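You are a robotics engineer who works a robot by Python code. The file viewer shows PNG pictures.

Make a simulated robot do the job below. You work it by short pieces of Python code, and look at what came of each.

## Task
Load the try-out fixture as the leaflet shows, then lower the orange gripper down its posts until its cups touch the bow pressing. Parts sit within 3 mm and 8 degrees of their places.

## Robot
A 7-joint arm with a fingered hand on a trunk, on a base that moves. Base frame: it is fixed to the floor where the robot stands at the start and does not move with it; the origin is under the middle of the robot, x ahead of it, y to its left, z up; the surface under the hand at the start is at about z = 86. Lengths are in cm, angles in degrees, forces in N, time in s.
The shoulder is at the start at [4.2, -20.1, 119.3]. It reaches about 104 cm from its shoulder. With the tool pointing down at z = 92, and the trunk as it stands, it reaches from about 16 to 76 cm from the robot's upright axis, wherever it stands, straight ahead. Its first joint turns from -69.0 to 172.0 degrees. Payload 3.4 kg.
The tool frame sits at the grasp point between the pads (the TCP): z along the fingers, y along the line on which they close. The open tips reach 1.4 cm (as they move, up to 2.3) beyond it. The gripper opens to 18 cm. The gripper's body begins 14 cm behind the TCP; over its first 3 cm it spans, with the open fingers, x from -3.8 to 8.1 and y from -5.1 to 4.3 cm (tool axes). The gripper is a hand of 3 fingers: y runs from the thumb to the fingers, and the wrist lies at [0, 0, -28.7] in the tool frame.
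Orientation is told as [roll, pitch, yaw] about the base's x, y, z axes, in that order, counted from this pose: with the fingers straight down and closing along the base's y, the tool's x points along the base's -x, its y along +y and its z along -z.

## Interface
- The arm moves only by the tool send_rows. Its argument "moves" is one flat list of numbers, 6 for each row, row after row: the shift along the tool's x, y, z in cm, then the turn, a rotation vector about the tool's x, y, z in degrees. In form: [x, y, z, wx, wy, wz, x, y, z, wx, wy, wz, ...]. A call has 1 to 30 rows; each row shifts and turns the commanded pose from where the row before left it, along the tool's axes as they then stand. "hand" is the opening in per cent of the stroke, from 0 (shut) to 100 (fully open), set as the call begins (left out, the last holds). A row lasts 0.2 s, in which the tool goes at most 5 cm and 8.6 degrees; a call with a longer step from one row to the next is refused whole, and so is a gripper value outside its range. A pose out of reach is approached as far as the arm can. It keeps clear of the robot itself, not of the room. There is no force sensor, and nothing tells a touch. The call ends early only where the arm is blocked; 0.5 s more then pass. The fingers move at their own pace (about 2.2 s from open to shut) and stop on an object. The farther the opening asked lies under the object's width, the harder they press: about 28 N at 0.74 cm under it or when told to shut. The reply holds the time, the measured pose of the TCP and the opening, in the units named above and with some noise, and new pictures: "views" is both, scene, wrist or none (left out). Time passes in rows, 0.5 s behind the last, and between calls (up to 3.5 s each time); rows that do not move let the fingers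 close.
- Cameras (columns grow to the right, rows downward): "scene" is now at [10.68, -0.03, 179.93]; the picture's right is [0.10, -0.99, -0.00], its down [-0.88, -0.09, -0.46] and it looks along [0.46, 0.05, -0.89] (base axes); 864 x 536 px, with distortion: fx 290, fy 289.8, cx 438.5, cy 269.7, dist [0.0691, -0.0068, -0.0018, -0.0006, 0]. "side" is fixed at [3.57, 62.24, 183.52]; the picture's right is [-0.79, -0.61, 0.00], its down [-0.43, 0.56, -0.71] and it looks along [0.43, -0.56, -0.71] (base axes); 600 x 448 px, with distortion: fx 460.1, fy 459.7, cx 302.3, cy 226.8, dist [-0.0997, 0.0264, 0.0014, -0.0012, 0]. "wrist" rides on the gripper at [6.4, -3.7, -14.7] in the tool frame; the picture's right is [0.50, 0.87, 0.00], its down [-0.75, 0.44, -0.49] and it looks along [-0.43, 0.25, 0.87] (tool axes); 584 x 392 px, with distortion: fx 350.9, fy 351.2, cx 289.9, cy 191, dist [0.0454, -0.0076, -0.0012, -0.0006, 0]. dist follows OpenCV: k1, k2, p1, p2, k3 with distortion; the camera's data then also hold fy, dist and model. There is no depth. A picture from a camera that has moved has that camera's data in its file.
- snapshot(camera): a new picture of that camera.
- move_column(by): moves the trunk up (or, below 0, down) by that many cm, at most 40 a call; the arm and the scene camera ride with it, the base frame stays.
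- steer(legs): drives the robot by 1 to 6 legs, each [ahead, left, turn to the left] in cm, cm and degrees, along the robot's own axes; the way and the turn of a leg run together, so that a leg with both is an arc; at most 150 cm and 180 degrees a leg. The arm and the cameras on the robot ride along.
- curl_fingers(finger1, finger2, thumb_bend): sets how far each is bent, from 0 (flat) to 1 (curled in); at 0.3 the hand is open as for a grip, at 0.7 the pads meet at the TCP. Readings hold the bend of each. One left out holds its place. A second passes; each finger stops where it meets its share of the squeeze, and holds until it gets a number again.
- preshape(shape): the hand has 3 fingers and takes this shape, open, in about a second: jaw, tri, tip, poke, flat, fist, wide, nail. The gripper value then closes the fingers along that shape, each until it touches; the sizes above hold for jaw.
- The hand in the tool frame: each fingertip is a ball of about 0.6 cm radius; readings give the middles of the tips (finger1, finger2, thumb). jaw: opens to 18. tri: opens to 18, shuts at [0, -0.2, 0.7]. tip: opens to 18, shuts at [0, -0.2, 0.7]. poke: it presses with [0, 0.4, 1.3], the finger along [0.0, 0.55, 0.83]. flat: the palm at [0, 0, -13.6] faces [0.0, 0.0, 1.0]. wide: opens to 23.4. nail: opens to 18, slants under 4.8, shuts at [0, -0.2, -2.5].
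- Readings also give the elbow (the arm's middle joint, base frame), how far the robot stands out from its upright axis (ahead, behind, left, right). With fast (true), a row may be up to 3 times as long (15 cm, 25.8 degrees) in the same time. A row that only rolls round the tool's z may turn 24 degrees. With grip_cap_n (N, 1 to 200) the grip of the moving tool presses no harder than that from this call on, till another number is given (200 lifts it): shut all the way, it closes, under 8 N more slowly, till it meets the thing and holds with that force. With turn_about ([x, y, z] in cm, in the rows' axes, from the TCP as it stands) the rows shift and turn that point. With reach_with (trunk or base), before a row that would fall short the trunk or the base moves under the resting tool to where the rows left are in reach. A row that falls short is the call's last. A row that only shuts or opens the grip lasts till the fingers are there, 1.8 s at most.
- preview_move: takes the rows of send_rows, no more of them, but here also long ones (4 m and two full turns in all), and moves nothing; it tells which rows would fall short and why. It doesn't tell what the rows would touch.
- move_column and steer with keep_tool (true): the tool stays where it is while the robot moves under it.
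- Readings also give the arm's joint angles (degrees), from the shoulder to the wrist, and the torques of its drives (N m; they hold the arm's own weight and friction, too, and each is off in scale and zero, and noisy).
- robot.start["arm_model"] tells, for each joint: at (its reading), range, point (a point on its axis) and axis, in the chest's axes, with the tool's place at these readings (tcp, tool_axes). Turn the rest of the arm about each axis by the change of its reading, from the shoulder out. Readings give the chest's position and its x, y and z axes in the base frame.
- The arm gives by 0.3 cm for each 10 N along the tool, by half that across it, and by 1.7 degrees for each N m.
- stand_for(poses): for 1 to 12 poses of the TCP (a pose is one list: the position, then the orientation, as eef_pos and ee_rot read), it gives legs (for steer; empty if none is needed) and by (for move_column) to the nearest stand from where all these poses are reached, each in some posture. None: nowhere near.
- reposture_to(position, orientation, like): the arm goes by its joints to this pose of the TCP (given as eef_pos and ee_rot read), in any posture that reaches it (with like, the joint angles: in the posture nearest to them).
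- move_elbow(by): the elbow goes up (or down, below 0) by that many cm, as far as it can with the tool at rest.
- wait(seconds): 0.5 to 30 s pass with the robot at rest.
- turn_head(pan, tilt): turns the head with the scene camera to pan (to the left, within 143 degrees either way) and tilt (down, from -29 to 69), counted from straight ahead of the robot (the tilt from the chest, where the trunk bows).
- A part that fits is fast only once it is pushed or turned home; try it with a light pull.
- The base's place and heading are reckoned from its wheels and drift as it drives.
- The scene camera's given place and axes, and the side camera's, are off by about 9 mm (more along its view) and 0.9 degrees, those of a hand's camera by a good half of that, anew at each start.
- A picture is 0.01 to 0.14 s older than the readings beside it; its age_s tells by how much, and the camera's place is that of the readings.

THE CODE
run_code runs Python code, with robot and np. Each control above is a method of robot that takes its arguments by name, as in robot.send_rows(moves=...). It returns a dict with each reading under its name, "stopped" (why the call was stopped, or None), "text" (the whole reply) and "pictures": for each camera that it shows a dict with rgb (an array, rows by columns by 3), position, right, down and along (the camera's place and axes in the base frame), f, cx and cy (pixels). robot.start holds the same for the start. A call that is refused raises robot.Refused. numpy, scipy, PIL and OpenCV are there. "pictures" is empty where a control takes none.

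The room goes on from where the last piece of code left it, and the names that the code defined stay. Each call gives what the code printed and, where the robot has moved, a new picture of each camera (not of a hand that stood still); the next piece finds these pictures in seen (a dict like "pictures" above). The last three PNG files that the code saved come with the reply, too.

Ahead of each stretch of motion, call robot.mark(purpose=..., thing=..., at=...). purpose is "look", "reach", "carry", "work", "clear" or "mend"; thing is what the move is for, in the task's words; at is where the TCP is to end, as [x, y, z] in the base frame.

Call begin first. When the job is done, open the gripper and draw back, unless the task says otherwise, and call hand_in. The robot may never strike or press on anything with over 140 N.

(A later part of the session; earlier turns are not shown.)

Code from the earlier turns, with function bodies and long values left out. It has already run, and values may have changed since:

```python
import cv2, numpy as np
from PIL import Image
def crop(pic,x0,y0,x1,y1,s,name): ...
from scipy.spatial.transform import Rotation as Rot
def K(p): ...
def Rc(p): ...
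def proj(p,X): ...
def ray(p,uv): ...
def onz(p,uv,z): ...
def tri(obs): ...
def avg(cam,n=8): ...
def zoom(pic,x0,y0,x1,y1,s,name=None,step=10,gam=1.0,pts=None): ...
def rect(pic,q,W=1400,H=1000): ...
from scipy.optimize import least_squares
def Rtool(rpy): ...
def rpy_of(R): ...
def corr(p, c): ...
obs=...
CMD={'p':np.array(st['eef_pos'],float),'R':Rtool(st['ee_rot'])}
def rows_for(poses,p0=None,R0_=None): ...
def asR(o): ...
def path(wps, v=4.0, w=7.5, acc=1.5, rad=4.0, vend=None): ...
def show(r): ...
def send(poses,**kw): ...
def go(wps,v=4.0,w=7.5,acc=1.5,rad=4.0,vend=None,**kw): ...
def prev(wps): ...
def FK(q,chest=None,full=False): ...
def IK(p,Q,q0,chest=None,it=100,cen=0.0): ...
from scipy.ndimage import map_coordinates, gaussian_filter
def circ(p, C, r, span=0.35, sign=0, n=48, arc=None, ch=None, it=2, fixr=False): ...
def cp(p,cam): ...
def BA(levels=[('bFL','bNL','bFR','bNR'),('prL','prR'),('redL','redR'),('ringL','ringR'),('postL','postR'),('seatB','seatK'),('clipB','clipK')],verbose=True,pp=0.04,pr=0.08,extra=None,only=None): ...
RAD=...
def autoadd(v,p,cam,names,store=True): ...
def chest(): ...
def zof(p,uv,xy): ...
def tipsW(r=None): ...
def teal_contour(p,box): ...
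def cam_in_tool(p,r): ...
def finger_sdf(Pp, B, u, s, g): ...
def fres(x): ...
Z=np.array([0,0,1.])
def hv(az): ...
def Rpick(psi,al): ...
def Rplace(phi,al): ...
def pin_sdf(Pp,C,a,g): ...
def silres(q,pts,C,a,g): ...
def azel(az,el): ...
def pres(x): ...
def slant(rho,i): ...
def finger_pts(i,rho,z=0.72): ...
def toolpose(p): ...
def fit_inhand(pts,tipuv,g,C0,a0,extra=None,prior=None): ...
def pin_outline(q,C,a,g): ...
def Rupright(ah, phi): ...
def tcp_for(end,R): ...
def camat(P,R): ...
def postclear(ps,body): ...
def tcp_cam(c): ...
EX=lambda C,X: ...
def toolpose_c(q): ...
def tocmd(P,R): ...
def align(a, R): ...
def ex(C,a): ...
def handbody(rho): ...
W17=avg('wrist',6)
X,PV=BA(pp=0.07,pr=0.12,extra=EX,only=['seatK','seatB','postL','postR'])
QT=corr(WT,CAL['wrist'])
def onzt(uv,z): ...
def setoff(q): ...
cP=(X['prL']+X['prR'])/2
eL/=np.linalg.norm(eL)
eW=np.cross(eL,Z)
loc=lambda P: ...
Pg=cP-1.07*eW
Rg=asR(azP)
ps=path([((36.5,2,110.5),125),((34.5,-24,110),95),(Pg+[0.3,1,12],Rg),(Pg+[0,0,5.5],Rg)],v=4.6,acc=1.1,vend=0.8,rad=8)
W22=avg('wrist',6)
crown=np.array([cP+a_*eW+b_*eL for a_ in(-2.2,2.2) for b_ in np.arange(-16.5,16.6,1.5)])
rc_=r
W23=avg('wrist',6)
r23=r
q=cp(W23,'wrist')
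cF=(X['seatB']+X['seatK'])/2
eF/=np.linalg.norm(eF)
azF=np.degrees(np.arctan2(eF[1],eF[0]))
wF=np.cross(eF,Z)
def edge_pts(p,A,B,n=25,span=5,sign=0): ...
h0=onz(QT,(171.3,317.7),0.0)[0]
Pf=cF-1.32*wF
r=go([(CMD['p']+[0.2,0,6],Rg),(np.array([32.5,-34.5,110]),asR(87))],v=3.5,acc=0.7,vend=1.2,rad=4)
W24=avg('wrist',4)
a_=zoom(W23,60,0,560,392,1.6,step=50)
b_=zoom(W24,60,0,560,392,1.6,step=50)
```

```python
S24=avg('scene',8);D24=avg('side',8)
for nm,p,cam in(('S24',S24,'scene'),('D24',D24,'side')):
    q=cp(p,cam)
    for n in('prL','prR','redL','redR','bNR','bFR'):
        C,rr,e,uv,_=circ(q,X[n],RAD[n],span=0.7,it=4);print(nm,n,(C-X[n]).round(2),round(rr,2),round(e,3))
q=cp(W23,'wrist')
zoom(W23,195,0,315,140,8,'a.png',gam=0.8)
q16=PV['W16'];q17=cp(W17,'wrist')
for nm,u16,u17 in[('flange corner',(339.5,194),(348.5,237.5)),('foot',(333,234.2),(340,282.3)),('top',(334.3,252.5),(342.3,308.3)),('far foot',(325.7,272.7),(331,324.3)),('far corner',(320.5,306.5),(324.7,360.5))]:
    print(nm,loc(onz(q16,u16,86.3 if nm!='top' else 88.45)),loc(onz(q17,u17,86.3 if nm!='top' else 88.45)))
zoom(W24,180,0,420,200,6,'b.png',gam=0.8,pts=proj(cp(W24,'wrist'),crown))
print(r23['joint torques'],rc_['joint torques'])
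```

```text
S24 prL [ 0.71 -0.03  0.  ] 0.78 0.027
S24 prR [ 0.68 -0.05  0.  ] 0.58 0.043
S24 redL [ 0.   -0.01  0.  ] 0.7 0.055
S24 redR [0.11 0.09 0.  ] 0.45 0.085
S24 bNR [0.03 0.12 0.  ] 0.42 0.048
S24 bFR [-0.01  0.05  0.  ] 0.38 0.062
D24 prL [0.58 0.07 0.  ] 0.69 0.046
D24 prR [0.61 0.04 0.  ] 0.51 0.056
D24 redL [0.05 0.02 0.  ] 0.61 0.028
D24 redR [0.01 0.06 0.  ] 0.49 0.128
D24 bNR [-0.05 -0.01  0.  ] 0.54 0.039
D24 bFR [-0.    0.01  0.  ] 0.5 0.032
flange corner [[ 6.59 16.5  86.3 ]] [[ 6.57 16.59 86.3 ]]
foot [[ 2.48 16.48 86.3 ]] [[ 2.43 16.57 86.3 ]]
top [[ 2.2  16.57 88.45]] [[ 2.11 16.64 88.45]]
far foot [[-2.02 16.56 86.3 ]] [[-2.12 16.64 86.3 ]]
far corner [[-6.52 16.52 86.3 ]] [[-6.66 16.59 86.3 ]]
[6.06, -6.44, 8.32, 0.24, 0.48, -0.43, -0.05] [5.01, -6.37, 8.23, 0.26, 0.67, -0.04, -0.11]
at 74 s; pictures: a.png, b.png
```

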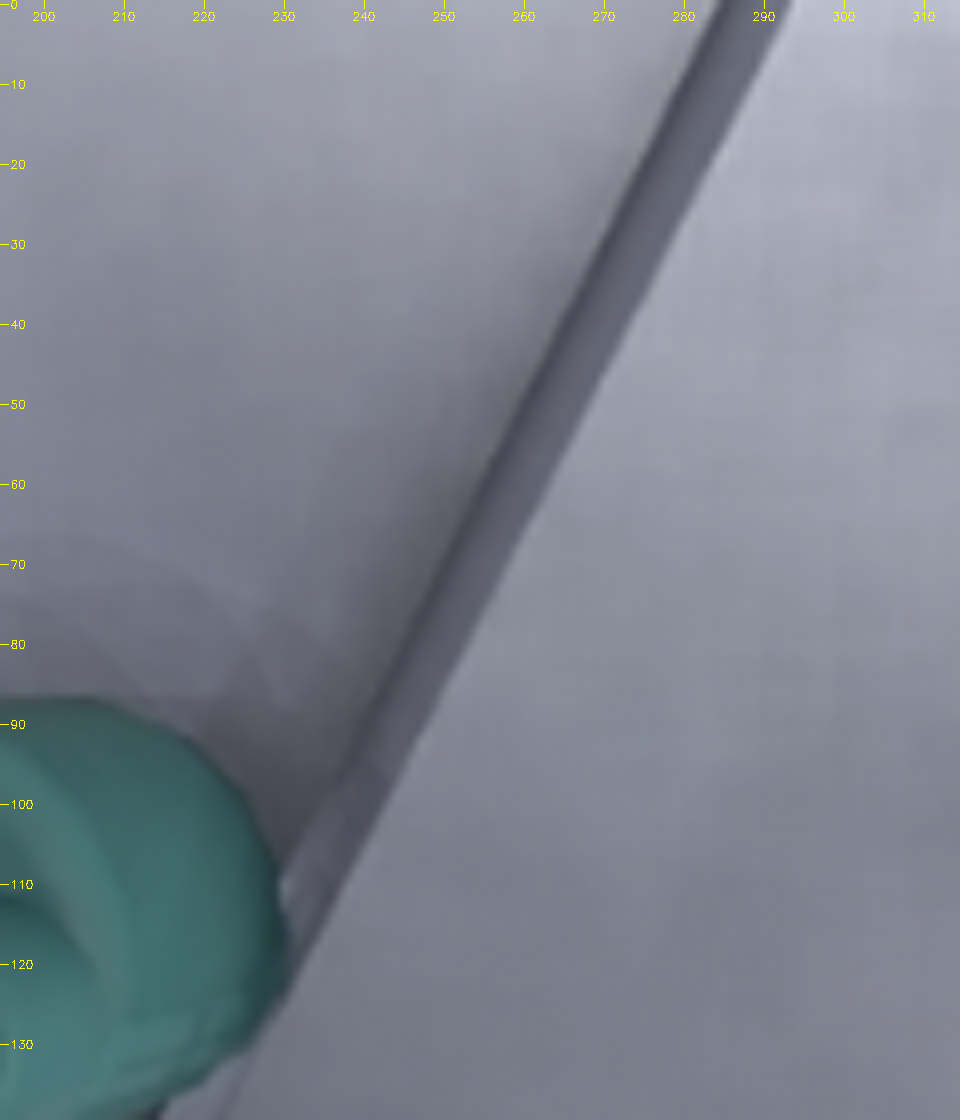

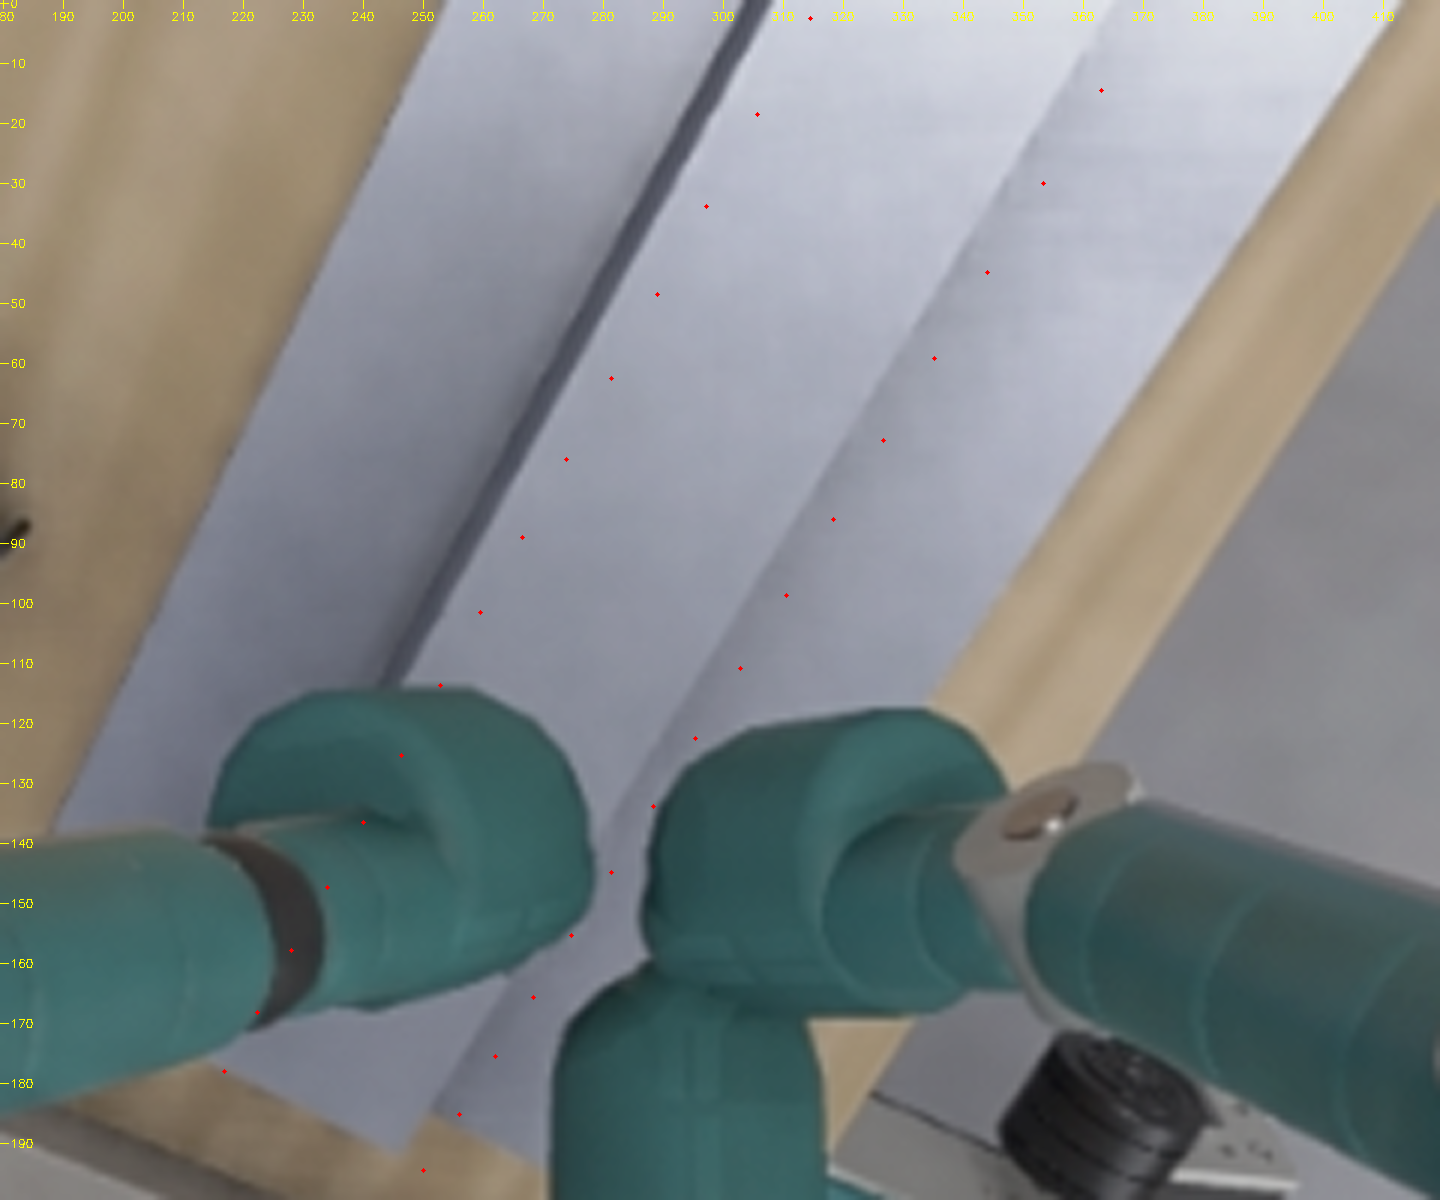

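```python
cP2=cP+[0.65,0,0]
Pg=cP2-1.1*eW;Pg[2]=88.2
robot.mark(purpose='mend',thing='bow pressing, slipped from the grip',at=list(map(float,Pg.round(1))))
r=go([(Pg+[0,0.1,8],Rg),(Pg+[-0.03,0.05,0],Rg)],v=3.0,acc=1.0,vend=0.4,hand=52,grip_cap_n=200)
Wa=avg('wrist',3);ra=r
crown=np.array([cP2+a_*eW+b_*eL for a_ in(-2.2,2.2) for b_ in np.arange(-16.5,16.6,1.5)])
zoom(Wa,0,0,584,392,2,'a.png',pts=proj(cp(Wa,'wrist'),crown),step=50)
```

```text
t 76.8 pos [31.0, -36.25, 88.03] rot [0.0, -0.3, 85.9] w 9.41 stopped None
  cmd [ 30.98 -36.27  88.2 ] [ 0.   0.  85.8] tips [[4.59, 2.74, 0.68], [-4.6, 2.71, 0.82], [0.0, -5.31, 0.76]] bend [0.49, 0.49, 0.49]
  q [112.1, 102.9, -124.9, 112.0, -99.9, 78.5, 15.8] tau [5.19, -6.37, 7.78, 0.29, 0.57, -0.04, -0.08] elbow [-2.21, -46.19, 124.93] chest [0.64, 11.28, 128.55]
at 77 s; pictures: scene, wrist, side, a.png
```

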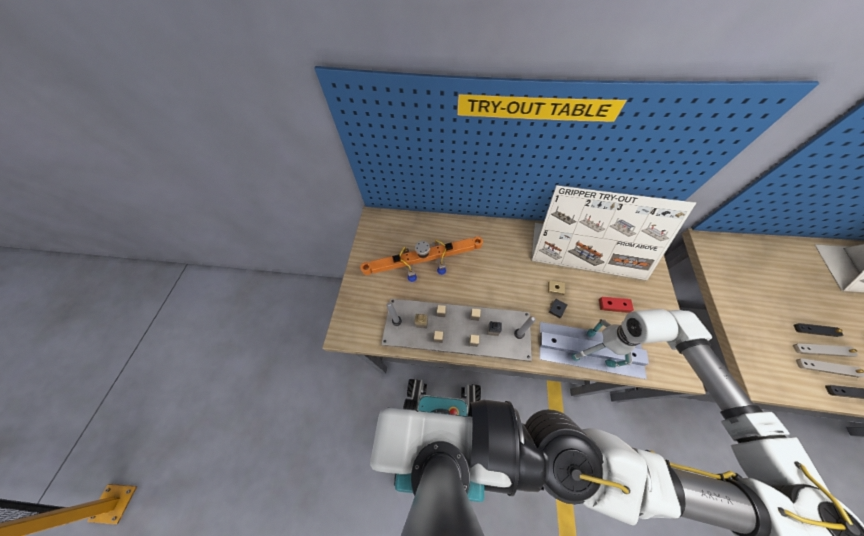

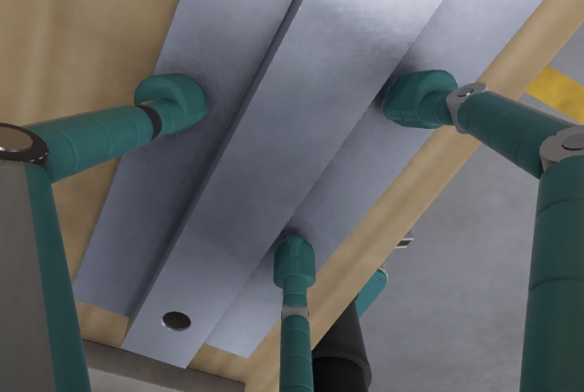

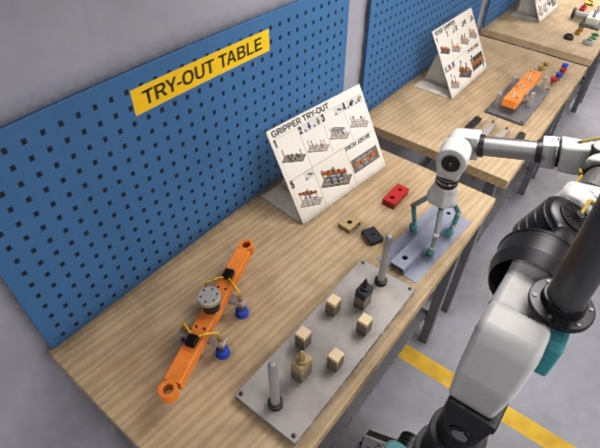

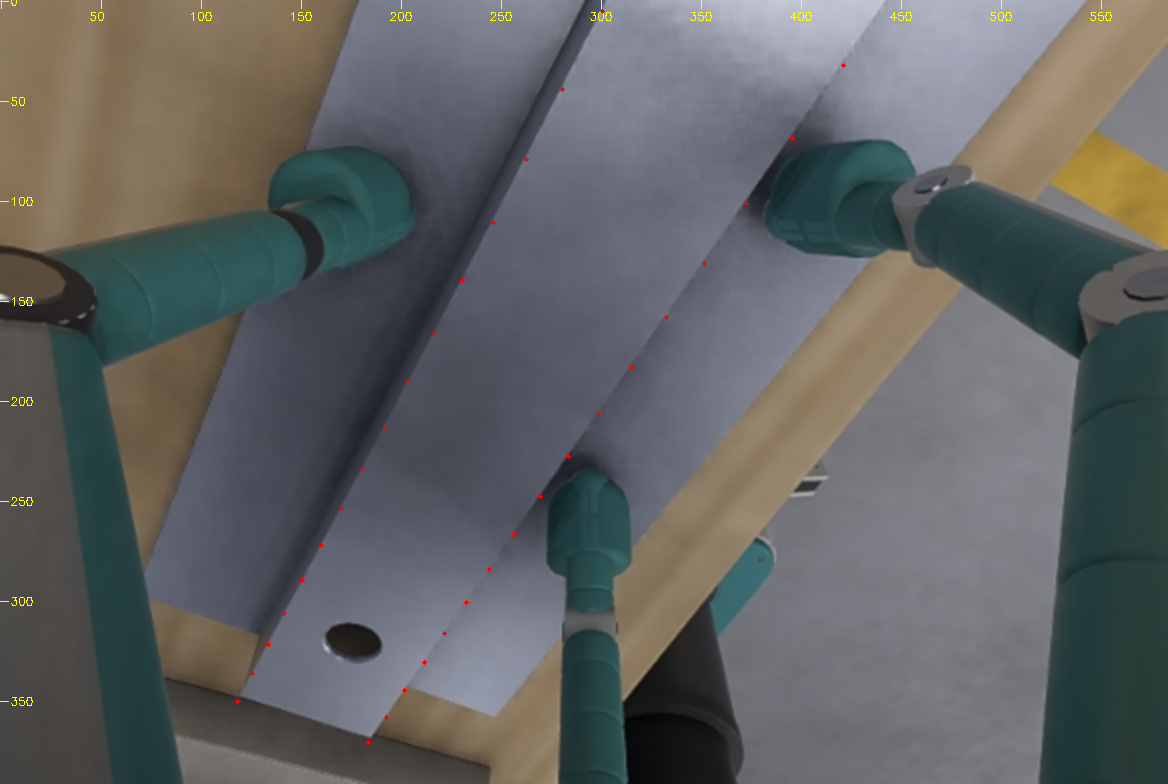

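```python
r=send([(CMD['p']+[0,0,0.1],CMD['R'])]*5,hand=0)
Wb=avg('wrist',3);rb=r
p0=CMD['p'].copy()
r=send([(p0+[0,0,z],CMD['R']) for z in(0.1,0.3,0.55,0.8,1.0,1.1)])
Wc=avg('wrist',3);rc_=r
def holepx(p,uv0):
    q=dict(QT);q['rgb']=p['rgb'];C,rr,e,uv,_=circ(q,onz(QT,uv0,0)[0],0.83,span=0.5,it=4);return uv.round(1),round(rr,3),round(e,3)
print([holepx(p,(174,318)) for p in(W23,Wa,Wb,Wc)])
a_=zoom(Wb,60,0,560,392,1.6,step=50);b_=zoom(Wc,60,0,560,392,1.6,step=50)
Image.fromarray(np.hstack([a_,b_])).save('a.png')
```

```text
t 79.5 pos [30.99, -36.31, 88.31] rot [0.0, -0.3, 85.9] w 5.28 stopped None
  cmd [ 30.98 -36.27  88.3 ] [ 0.   0.  85.8] tips [[2.18, 1.35, 0.77], [-2.14, 1.42, 0.8], [-0.01, -4.22, 0.74]] bend [0.61, 0.62, 0.54]
  q [112.1, 103.0, -124.6, 112.1, -99.8, 78.9, 15.6] tau [6.49, -6.02, 8.51, 0.43, 0.43, -0.35, -0.05] elbow [-2.31, -46.19, 124.84] chest [0.61, 11.29, 128.55]
t 81.3 pos [31.06, -36.26, 89.58] rot [-0.3, -0.4, 85.8] w 3.64 stopped None
  cmd [ 30.98 -36.27  89.4 ] [ 0.   0.  85.8] tips [[0.31, 0.32, 0.69], [-0.4, 0.29, 0.55], [-0.02, -4.3, 0.57]] bend [0.71, 0.71, 0.53]
  q [112.2, 103.6, -122.6, 112.7, -99.3, 80.7, 15.5] tau [5.47, -5.43, 7.19, 0.28, 0.43, -0.03, -0.08] elbow [-2.75, -45.99, 124.77] chest [0.59, 11.31, 128.56]
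[(array([171.4, 318. ]), np.float64(0.835), np.float64(0.015)), (array([176.4, 320.8]), np.float64(0.843), np.float64(0.017)), (array([170.7, 316.4]), np.float64(0.826), np.float64(0.01)), (array([174.5, 322.2]), np.float64(0.756), np.float64(0.074))]
at 81 s; pictures: scene, wrist, side, a.png
```

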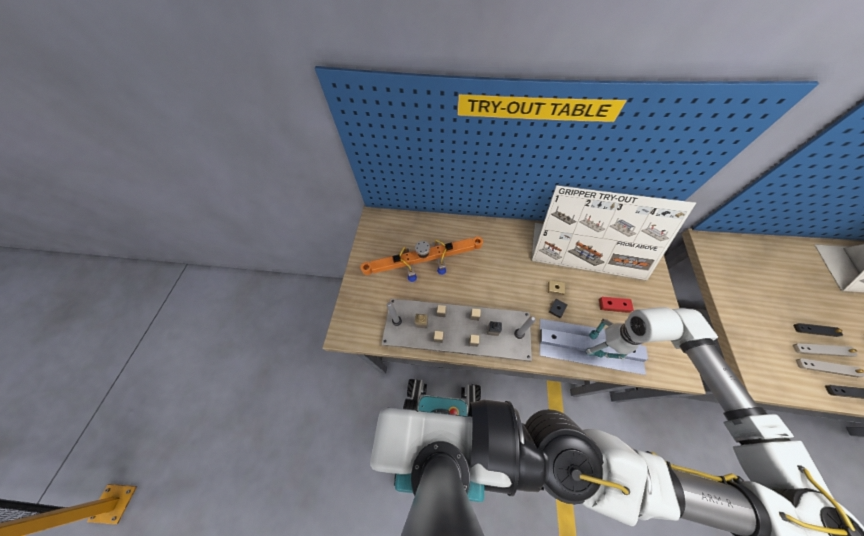

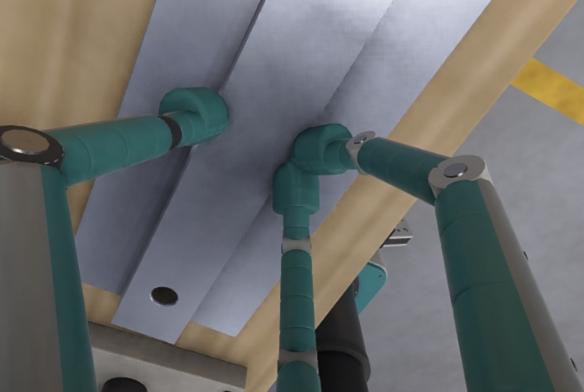

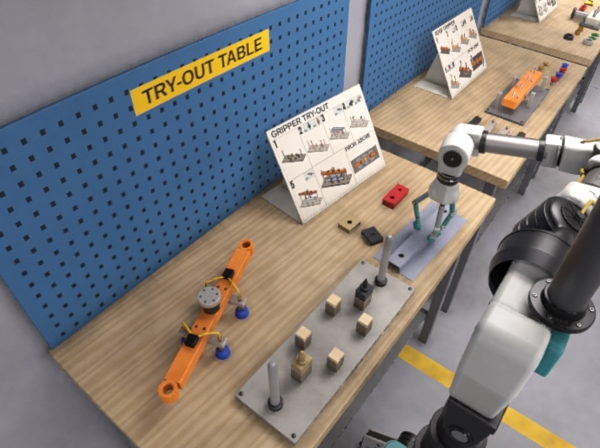

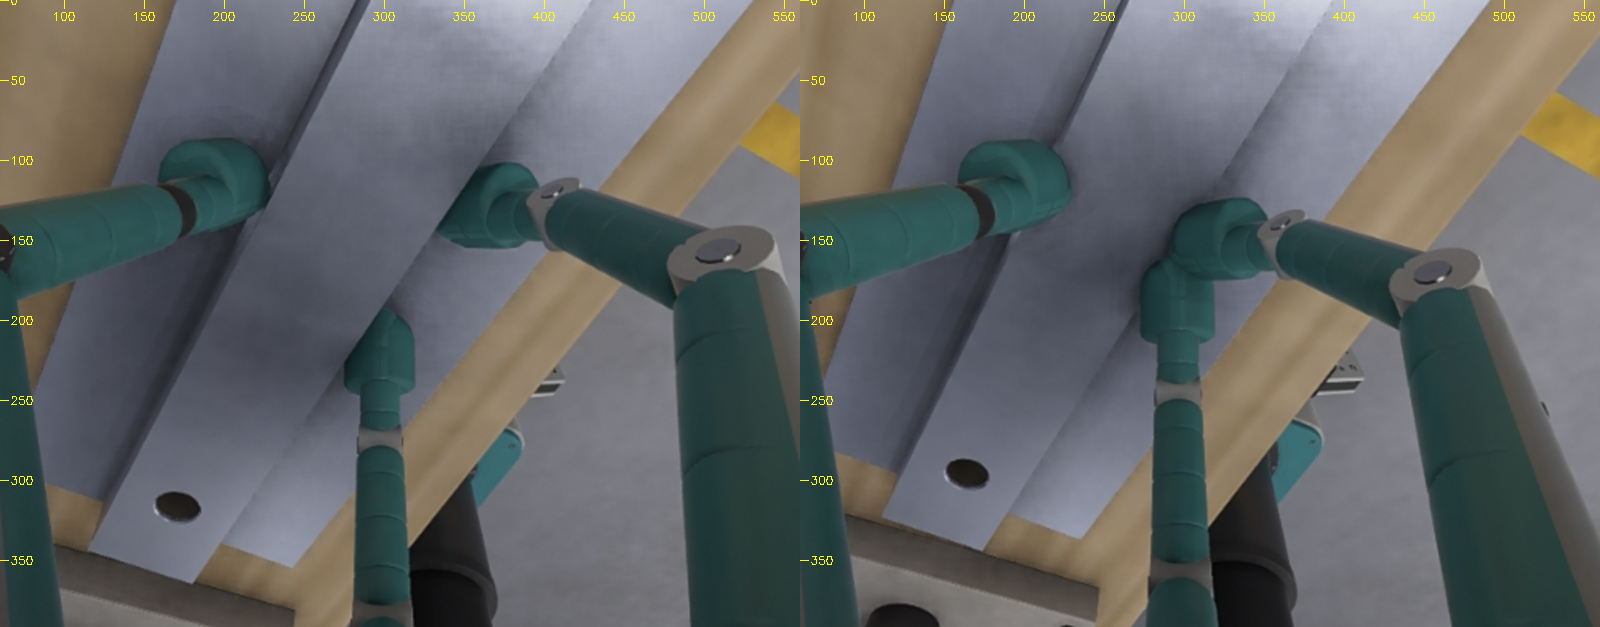

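```python
Wc=avg('wrist',4);q=cp(Wc,'wrist')
C,rr,e,uv,_=circ(q,onz(q,(164,296),cP[2])[0],0.83,span=0.3,it=3);print('holeL',C.round(2),rr,e)
Sx=avg('scene',8);Dx=avg('side',8)
for nm,p,cam in(('S',Sx,'scene'),('D',Dx,'side')):
    qq=cp(p,cam)
    for n in('prL','prR'):
        C2,rr,e,uv,_=circ(qq,X[n]+[1.5,0,0],RAD[n],span=0.7,it=4);print(nm,n,C2.round(2),round(rr,2),round(e,3))
E=edge_pts(Wc,(126,290),(178,165),n=12,span=8);E2=edge_pts(Wc,(150,10),(82,225),n=20,span=8)
E3=edge_pts(Wc,(488,5),(400,118),n=12,span=8);E4=edge_pts(Wc,(262,300),(240,331),n=6,span=6)
zoom(Wc,0,0,584,392,2,'a.png',pts=np.r_[E,E2,E3,E4],step=50)
for e_,z in((E2,86.3),(np.r_[E3,E4],86.3)):
    Pq=onz(q,e_,z);k=np.polyfit(Pq[:,1],Pq[:,0],1);print('edge az',90-np.degrees(np.arctan(k[0])),'x at -36.4',np.polyval(k,-36.4))
# wrench that the joint torques saw after closing
def wrench(ra,rb):
    a,A,pts,axs=FK(rb['joint angles'],(np.array(rb['chest position']),np.array(rb['chest axes']).T),True)
    J=np.cross(axs,(a-pts)/100);dt=np.array(rb['joint torques'])-np.array(ra['joint torques']);w=1/np.array([.6,.6,.4,.3,.08,.08,.05])
    return -np.linalg.lstsq(J*w[:,None],dt*w,rcond=None)[0].round(1)
print(wrench(ra,rb),wrench(ra,rc_))
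```

```text
holeL [ 34.28 -24.15  88.45] 0.8176920834786727 0.01119133829118757
S prL [ 34.28 -23.96  88.46] 0.69 0.05
S prR [ 32.07 -49.1   88.45] 0.31 0.056
D prL [ 34.16 -24.06  88.46] 0.69 0.038
D prR [ 32.22 -48.91  88.45] 0.46 0.05
edge az 86.0323063652083 x at -36.4 39.9455932302207
edge az 85.83168296140822 x at -36.4 26.806824579955357
[-1.2  0.4 -1. ] [0.  0.1 1.4]
at 81 s; pictures: a.png
```

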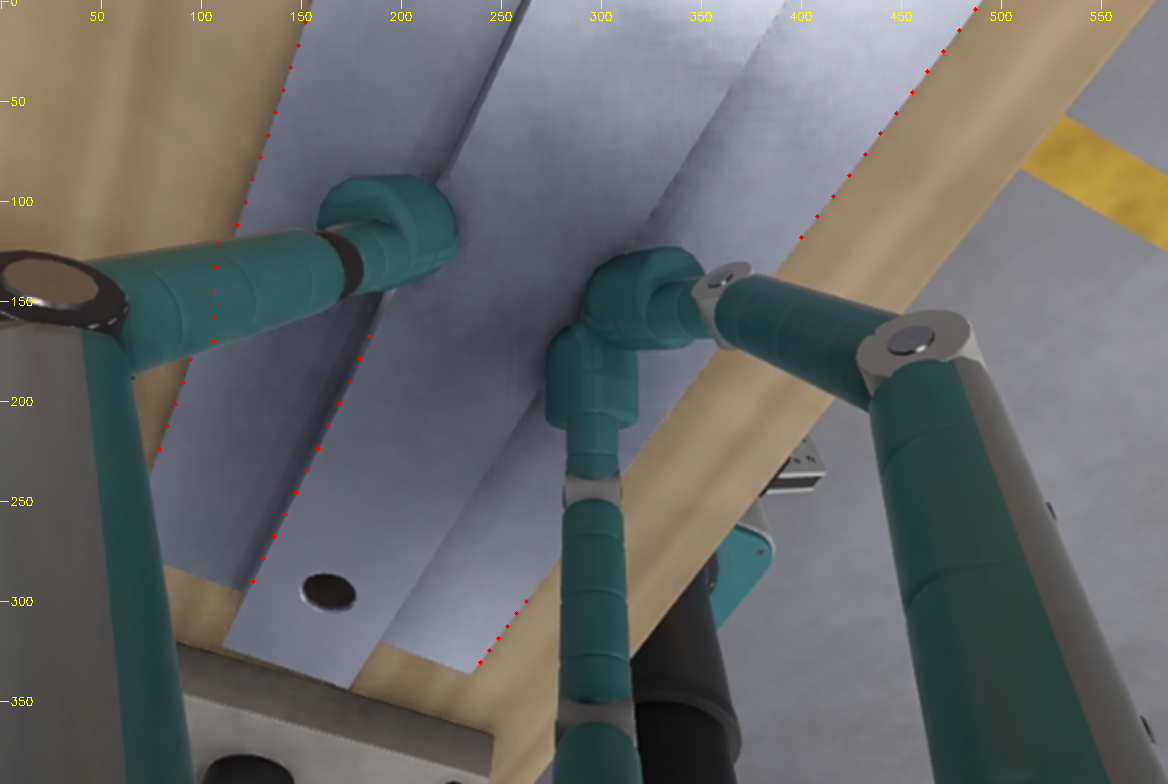

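```python
cP3=np.array([33.35,-36.52,cP[2]]);azP=85.9;eL=hv(azP);eW=np.cross(eL,Z);Rg=asR(azP-0.1)
r=robot.curl_fingers(finger1=0.555,finger2=0.555,thumb_bend=0.5);show(r)
Pg=cP3-1.3*eW;Pg[2]=88.25
r=go([(Pg+[-0.05,0.05,0],Rg)],v=0.6,acc=0.3)
Wa=avg('wrist',3);ra=r
r=robot.curl_fingers(thumb_bend=0.72);show(r)
Wb=avg('wrist',3);rb=r
print([holepx(p,(174,318)) for p in(Wa,Wb)],wrench(ra,rb))
a_=zoom(Wa,60,0,560,392,1.6,step=50);b_=zoom(Wb,60,0,560,392,1.6,step=50)
Image.fromarray(np.hstack([a_,b_])).save('a.png')
```

```text
t 82.4 pos [30.95, -36.33, 89.32] rot [0.1, -0.3, 85.8] w 6.43 stopped None
  cmd [ 30.98 -36.27  89.4 ] [ 0.   0.  85.8] tips [[3.48, 1.98, 0.7], [-3.38, 1.96, 0.66], [-0.01, -5.18, 0.71]] bend [0.55, 0.55, 0.5]
  q [112.1, 103.4, -122.9, 112.6, -99.3, 80.5, 15.6] tau [5.41, -6.18, 8.1, 0.68, 0.57, 0.03, -0.03] elbow [-2.43, -46.28, 124.88] chest [0.64, 11.29, 128.55]
t 84.0 pos [32.16, -36.39, 88.22] rot [0.1, -0.3, 85.8] w 6.45 stopped None
  cmd [ 32.   -36.38  88.25] [ 0.   0.  85.8] tips [[3.48, 1.98, 0.7], [-3.38, 1.96, 0.66], [-0.01, -5.18, 0.71]] bend [0.55, 0.55, 0.5]
  q [111.3, 100.9, -124.5, 110.5, -98.9, 77.7, 15.9] tau [6.1, -6.05, 7.93, 0.0, 0.67, -0.04, -0.08] elbow [-1.05, -46.12, 125.37] chest [0.65, 11.28, 128.55]
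t 85.4 pos [31.98, -36.48, 88.38] rot [-0.3, -0.2, 86.0] w 4.96 stopped None
  cmd [ 32.   -36.38  88.25] [ 0.   0.  85.8] tips [[3.56, 2.21, 0.74], [-3.47, 2.2, 0.65], [-0.01, -3.18, 1.08]] bend [0.55, 0.54, 0.62]
  q [111.4, 101.3, -124.4, 110.8, -99.1, 77.7, 15.7] tau [5.77, -5.87, 7.53, 0.33, 0.39, -0.5, -0.02] elbow [-1.15, -46.1, 125.19] chest [0.66, 11.4, 128.62]
[(array([173.7, 319.4]), np.float64(0.836), np.float64(0.016)), (array([185.1, 321.6]), np.float64(0.822), np.float64(0.012))] [-1.6 -0.2  3.3]
at 85 s; pictures: scene, wrist, side, a.png
```

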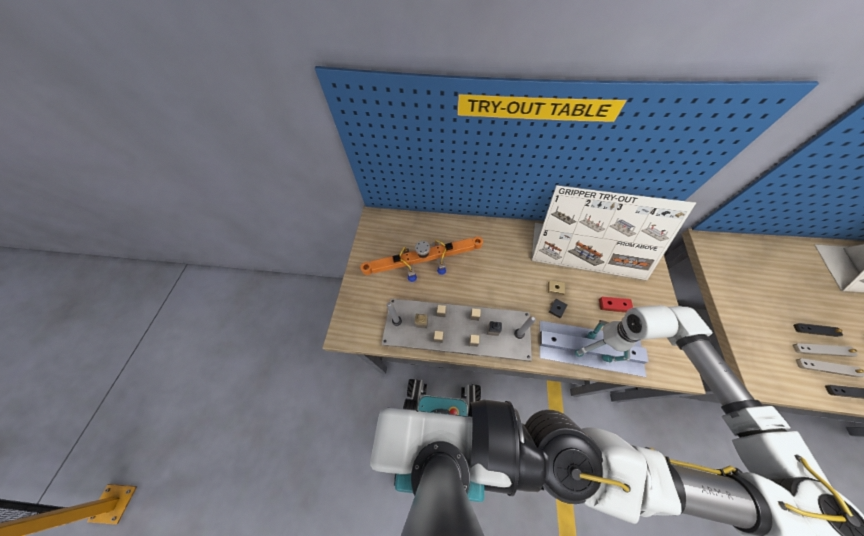

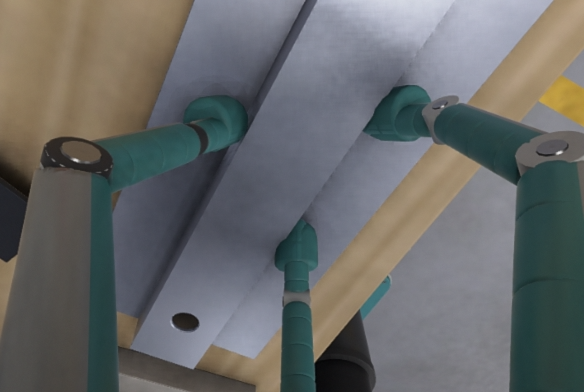

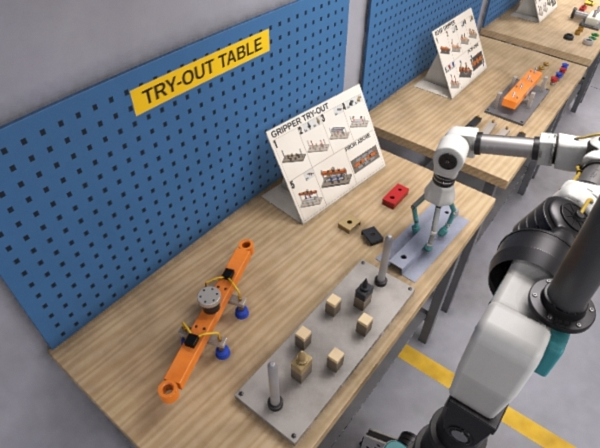

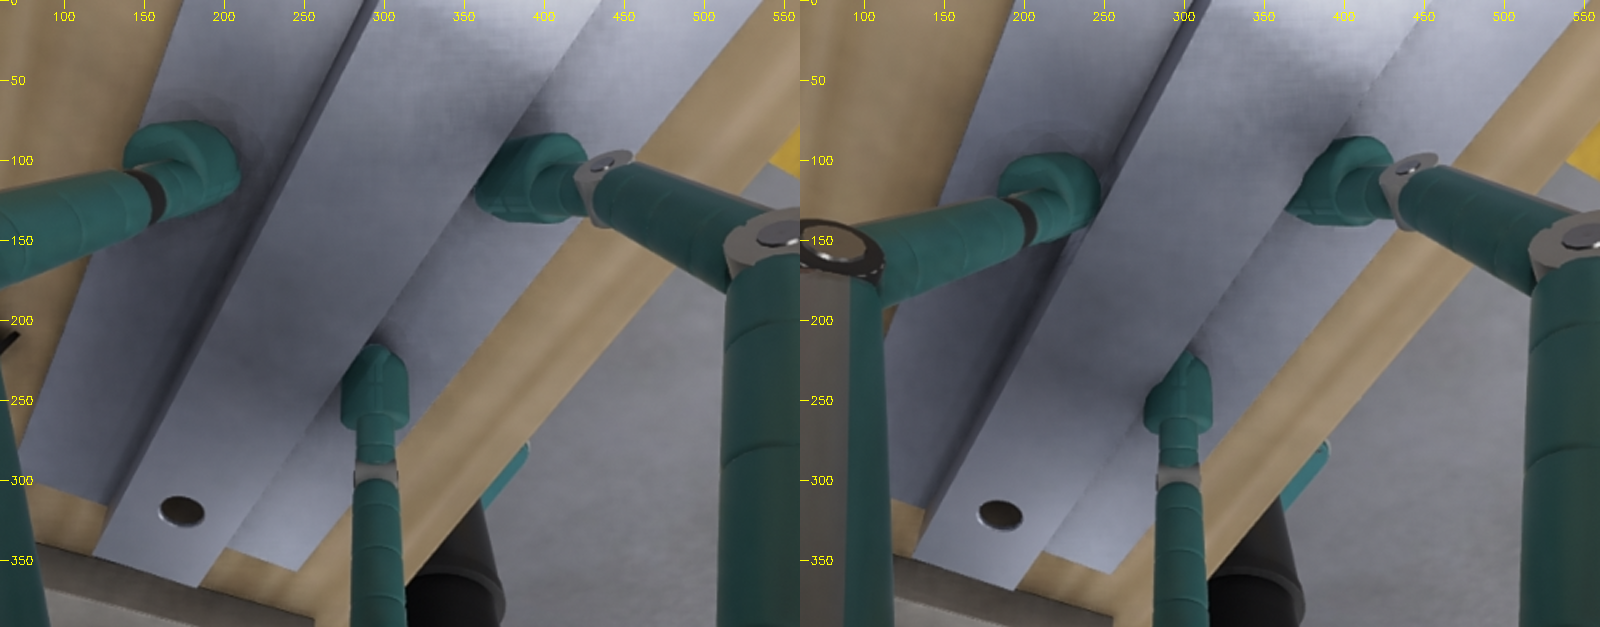

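```python
p0=CMD['p'].copy()
r=send([(p0+[0,0,z],CMD['R']) for z in(0.1,0.3,0.6,0.9,1.1,1.2)])
Wc=avg('wrist',3);rc_=r
print([holepx(p,(184,320)) for p in(Wb,Wc)],wrench(ra,rc_))
a_=zoom(Wb,60,0,560,392,1.6,step=50);b_=zoom(Wc,60,0,560,392,1.6,step=50)
Image.fromarray(np.hstack([a_,b_])).save('a.png')
```

```text
t 87.2 pos [32.09, -36.36, 89.42] rot [0.2, -0.2, 85.8] w 4.98 stopped None
  cmd [ 32.   -36.38  89.45] [ 0.   0.  85.8] tips [[3.38, 1.98, 0.71], [-3.6, 1.91, 0.75], [0.04, -3.55, 1.19]] bend [0.55, 0.55, 0.62]
  q [111.4, 101.4, -122.7, 111.1, -98.4, 79.7, 15.8] tau [7.91, -5.66, 9.58, 0.77, 0.91, 0.08, -0.07] elbow [-1.28, -46.06, 125.03] chest [0.6, 11.16, 128.71]
[(array([185.1, 321.6]), np.float64(0.822), np.float64(0.012)), (array([177.3, 316.6]), np.float64(0.81), np.float64(0.022))] [ 0.4  0.3 -5.2]
at 87 s; pictures: scene, wrist, side, a.png
```

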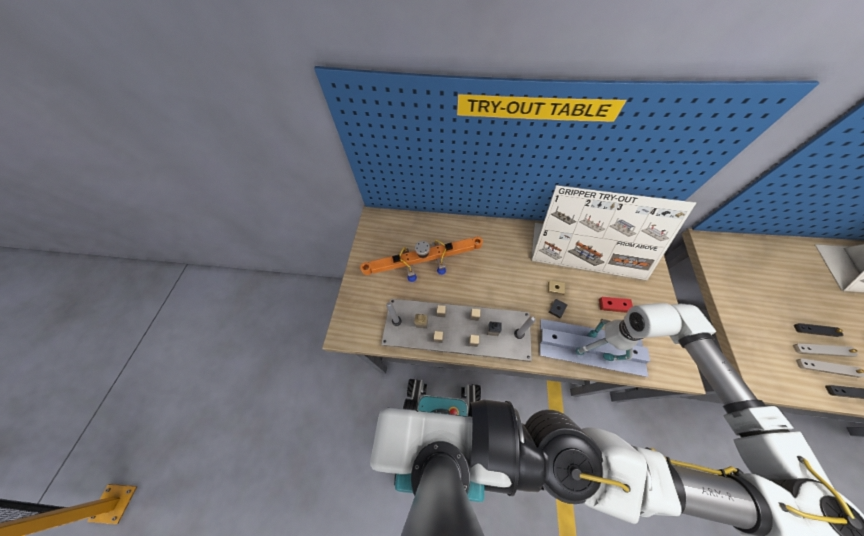

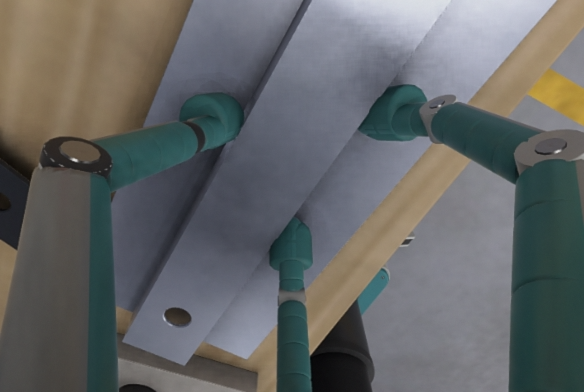

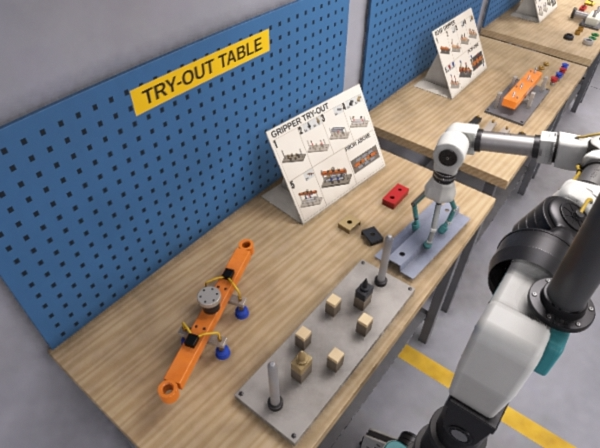

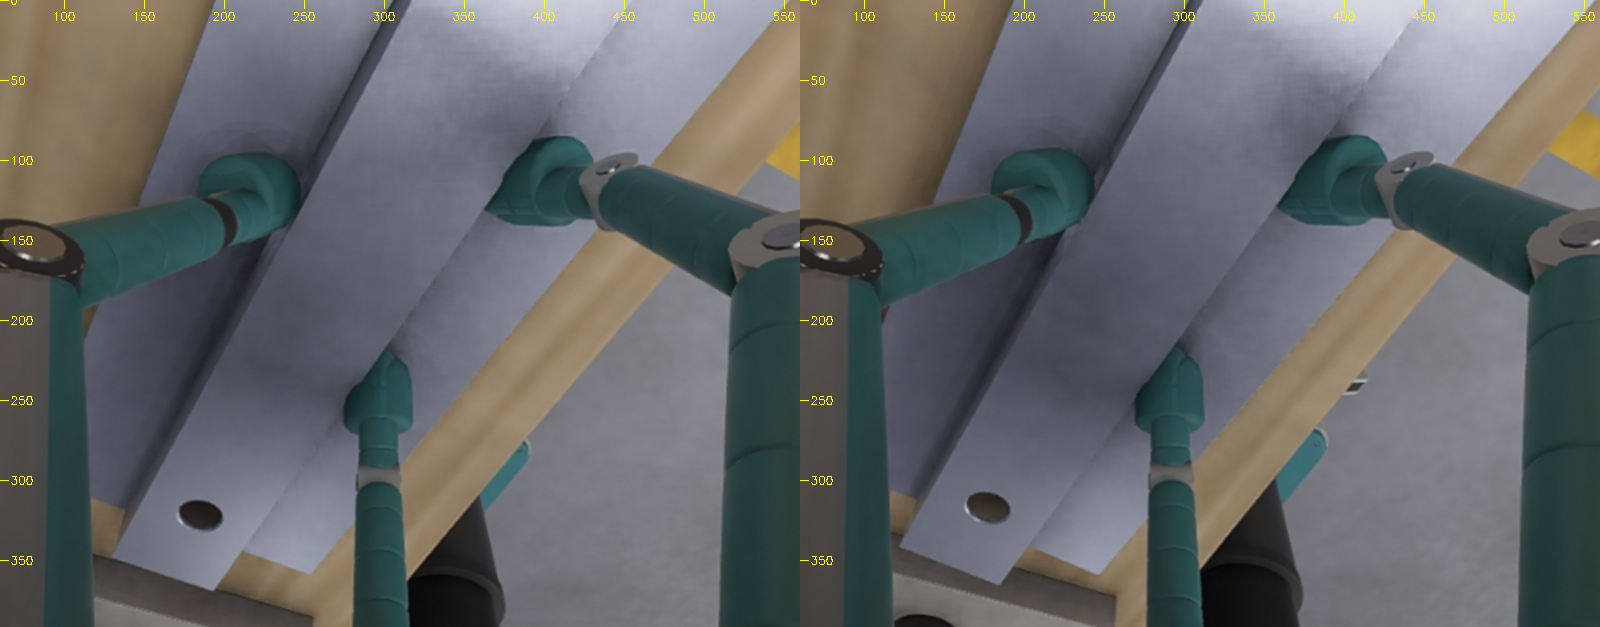

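```python
p0=CMD['p'].copy()
r=send([(p0+[0,0,z],CMD['R']) for z in(0.1,0.35,0.7,1.05,1.35,1.5)])
Wd=avg('wrist',3);rd=r
print([holepx(p,(177,316)) for p in(Wc,Wd)],wrench(ra,rd))
for p in(Wb,Wc,Wd):
    E=edge_pts(p,(308,8),(255,98),n=10,span=7,sign=1);E2=edge_pts(p,(190,8),(158,85),n=8,span=9);E3=edge_pts(p,(545,8),(470,95),n=8,span=14)
    print([np.polyval(np.polyfit(e[:,1],e[:,0],1),50).round(1) for e in(E,E2,E3)])
a_=zoom(Wc,60,0,560,392,1.6,step=50);b_=zoom(Wd,60,0,560,392,1.6,step=50)
Image.fromarray(np.hstack([a_,b_])).save('a.png')
```

```text
t 88.8 pos [32.03, -36.48, 91.01] rot [0.1, -0.2, 85.8] w 4.98 stopped None
  cmd [ 32.   -36.38  90.95] [ 0.   0.  85.8] tips [[3.38, 1.98, 0.71], [-3.6, 1.91, 0.75], [0.04, -3.55, 1.19]] bend [0.55, 0.55, 0.62]
  q [112.3, 102.2, -120.4, 111.9, -97.8, 82.8, 15.5] tau [7.77, -6.23, 9.79, 0.55, 0.91, 0.08, -0.05] elbow [-2.0, -46.23, 125.11] chest [0.73, 11.27, 128.5]
[(array([177.3, 316.6]), np.float64(0.81), np.float64(0.022)), (array([177.5, 316.5]), np.float64(0.825), np.float64(0.026))] [ 0.4  0.4 -5.6]
[np.float64(278.8), np.float64(175.3), np.float64(508.4)]
[np.float64(278.4), np.float64(173.2), np.float64(509.8)]
[np.float64(278.5), np.float64(173.2), np.float64(510.0)]
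at 89 s; pictures: scene, wrist, side, a.png
```

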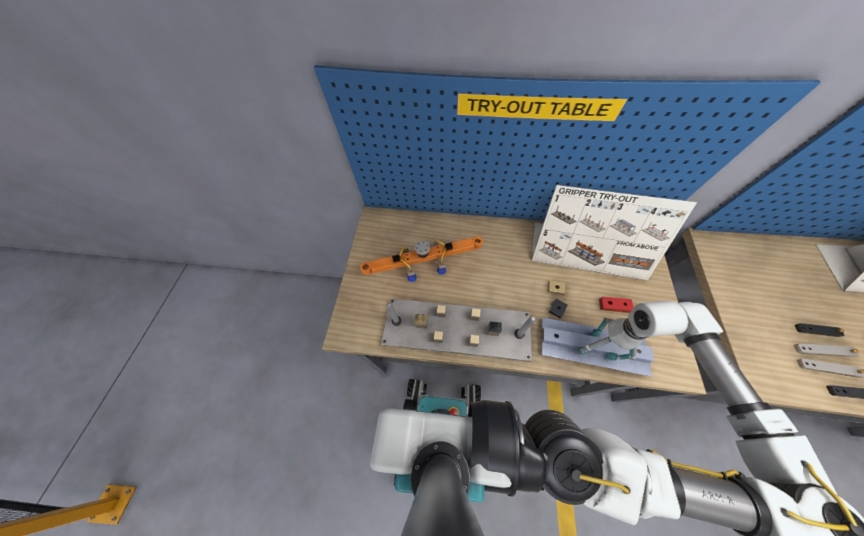

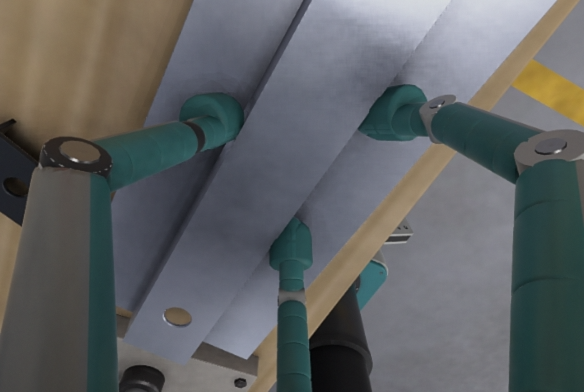

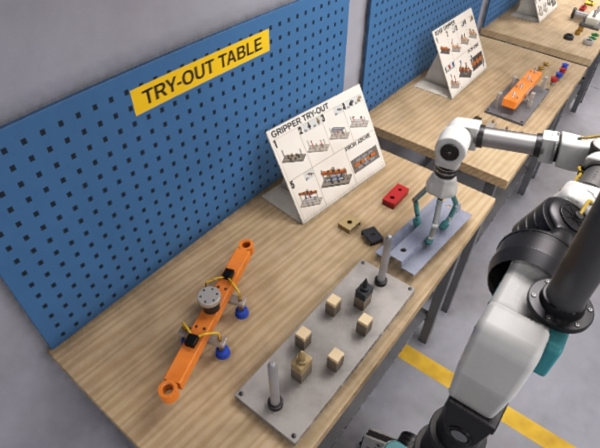

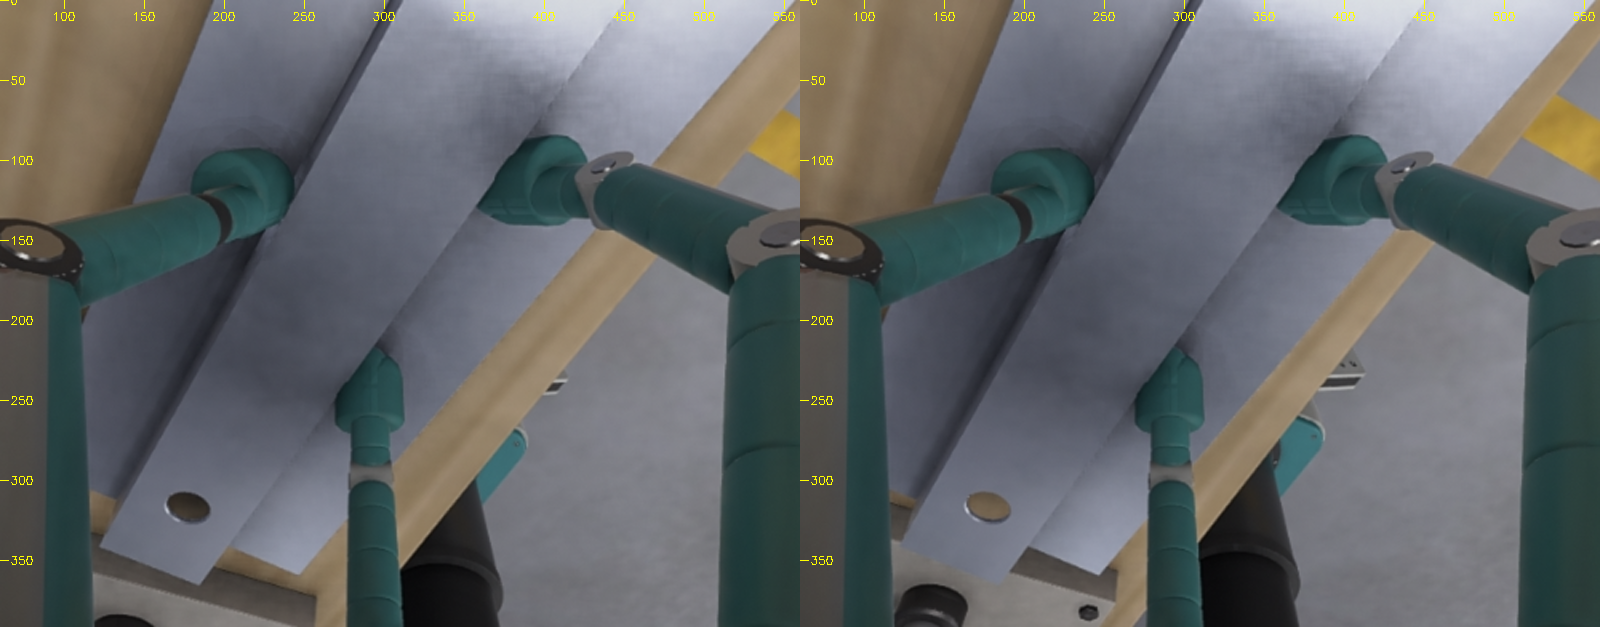

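```python
def teal_mask(p):
    im=p['rgb'].astype(float);T=(im[:,:,1]-im[:,:,0])/(im[:,:,1]+im[:,:,0]+20)
    m=(T>0.07).astype(np.uint8);m=cv2.dilate(m,np.ones((13,13),np.uint8))
    m[130:,:122]=1;m[125:,505:]=1;m[90:130,415:465]=1;m[280:,268:318]=1
    return m
PRL=[((2.2,-8,0),(2.2,16,0)),((2.48,-6,-2.15),(2.48,15,-2.15)),((6.56,-6,-2.15),(6.56,15,-2.15)),((-6.56,-8,-2.15),(-6.56,16,-2.15)),((-2,16.54,0),(2,16.54,0)),((-6.2,16.54,-2.15),(-4,16.54,-2.15))]
def fit_lines(p,q,lines,T,t0,holes=(),spans=(6,3,2),mask=None,dof=None):
    # pose: X = t + R@x
    R=T.copy();t=np.array(t0,float);im=p['rgb'].astype(float);m=teal_mask(p) if mask is None else mask
    for span in spans:
        meas=[]
        for A,B in lines:
            A=np.array(A,float);B=np.array(B,float)
            for s in np.linspace(0,1,max(5,int(np.linalg.norm(B-A)*1.5))):
                x=A+s*(B-A);uv=proj(q,t+R@x)[0];uv2=proj(q,t+R@(x+0.01*(B-A)))[0];d=uv2-uv;d/=np.linalg.norm(d);nn=np.array([-d[1],d[0]])
                if not(4<uv[0]<im.shape[1]-5 and 4<uv[1]<im.shape[0]-5) or m[int(uv[1]),int(uv[0])]: continue
                o=np.linspace(-span,span,41)
                prof=np.mean([[map_coordinates(im[:,:,k],[uv[1]+o*nn[1]+w*d[1],uv[0]+o*nn[0]+w*d[0]],order=1) for k in range(3)] for w in(-2,-1,0,1,2)],0)
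                g=np.linalg.norm(np.gradient(gaussian_filter(prof,(0,10/span),mode='nearest'),axis=1),axis=0);j=g.argmax()
                if j in(0,40) or g[j]*20/span<3: continue
                w=np.maximum(g-0.6*g[j],0)*(np.abs(np.arange(41)-j)<30/span)
                meas.append((x,uv+nn*(w@o/w.sum()),nn))
        xs=np.array([a for a,_,_ in meas]);us=np.array([a for _,a,_ in meas]);ns=np.array([a for _,_,a in meas])
        def f(z):
            R2=Rot.from_rotvec(np.radians(z[3:])).as_matrix()@R
            r=list(((proj(q,t+z[:3]+xs@R2.T)-us)*ns).sum(1)/0.4)
            for x,uv in holes: r+=list((proj(q,t+z[:3]+R2@np.array(x))[0]-uv)/0.15)
            if dof is not None: r+=list(z*(1-np.array(dof))*1000)
            return np.array(r)
        s=least_squares(f,np.zeros(6),loss='cauchy');t=t+s.x[:3];R=Rot.from_rotvec(np.radians(s.x[3:])).as_matrix()@R
    print('n',len(meas),'med',np.median(np.abs(s.fun)).round(2),'sd',np.sqrt(np.diag(np.linalg.pinv(s.jac.T@s.jac))).round(2))
    return t,R,us
Tp=np.c_[[0,-1,0],[-1,0,0],[0,0,-1.]]   # pressing axes (W,L,up) in the tool frame
for nm,p,uv,y0 in(('table',Wa,(173.7,319.4),-1.25),('held',Wd,(177.5,316.5),-0.85)):
    t,R,us=fit_lines(p,QT,PRL,Tp,[0,y0,-0.1],holes=[((0,12.5,0),uv)],spans=(8,5,3,2))
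    print(nm,t.round(2),np.degrees(Rot.from_matrix(R@Tp.T).as_rotvec()).round(2),'holes',(t+R@[0,12.5,0]).round(2),(t+R@[0,-12.5,0]).round(2))
tP,RP=t,R
zoom(Wd,0,0,584,392,2,'a.png',pts=us,step=50)
```

```text
n 96 med 0.59 sd [0.06 0.   0.02 0.1  0.16 0.05]
table [-0.1  -1.23 -0.21] [-0.28  0.36 -0.07] holes [-12.6   -1.21  -0.13] [12.4  -1.24 -0.29]
n 97 med 0.51 sd [0.04 0.   0.01 0.09 0.12 0.04]
held [-0.1  -0.84  0.05] [-2.98  0.43  0.94] holes [-12.6   -1.05   0.15] [12.4  -0.64 -0.05]
at 89 s; pictures: a.png
```

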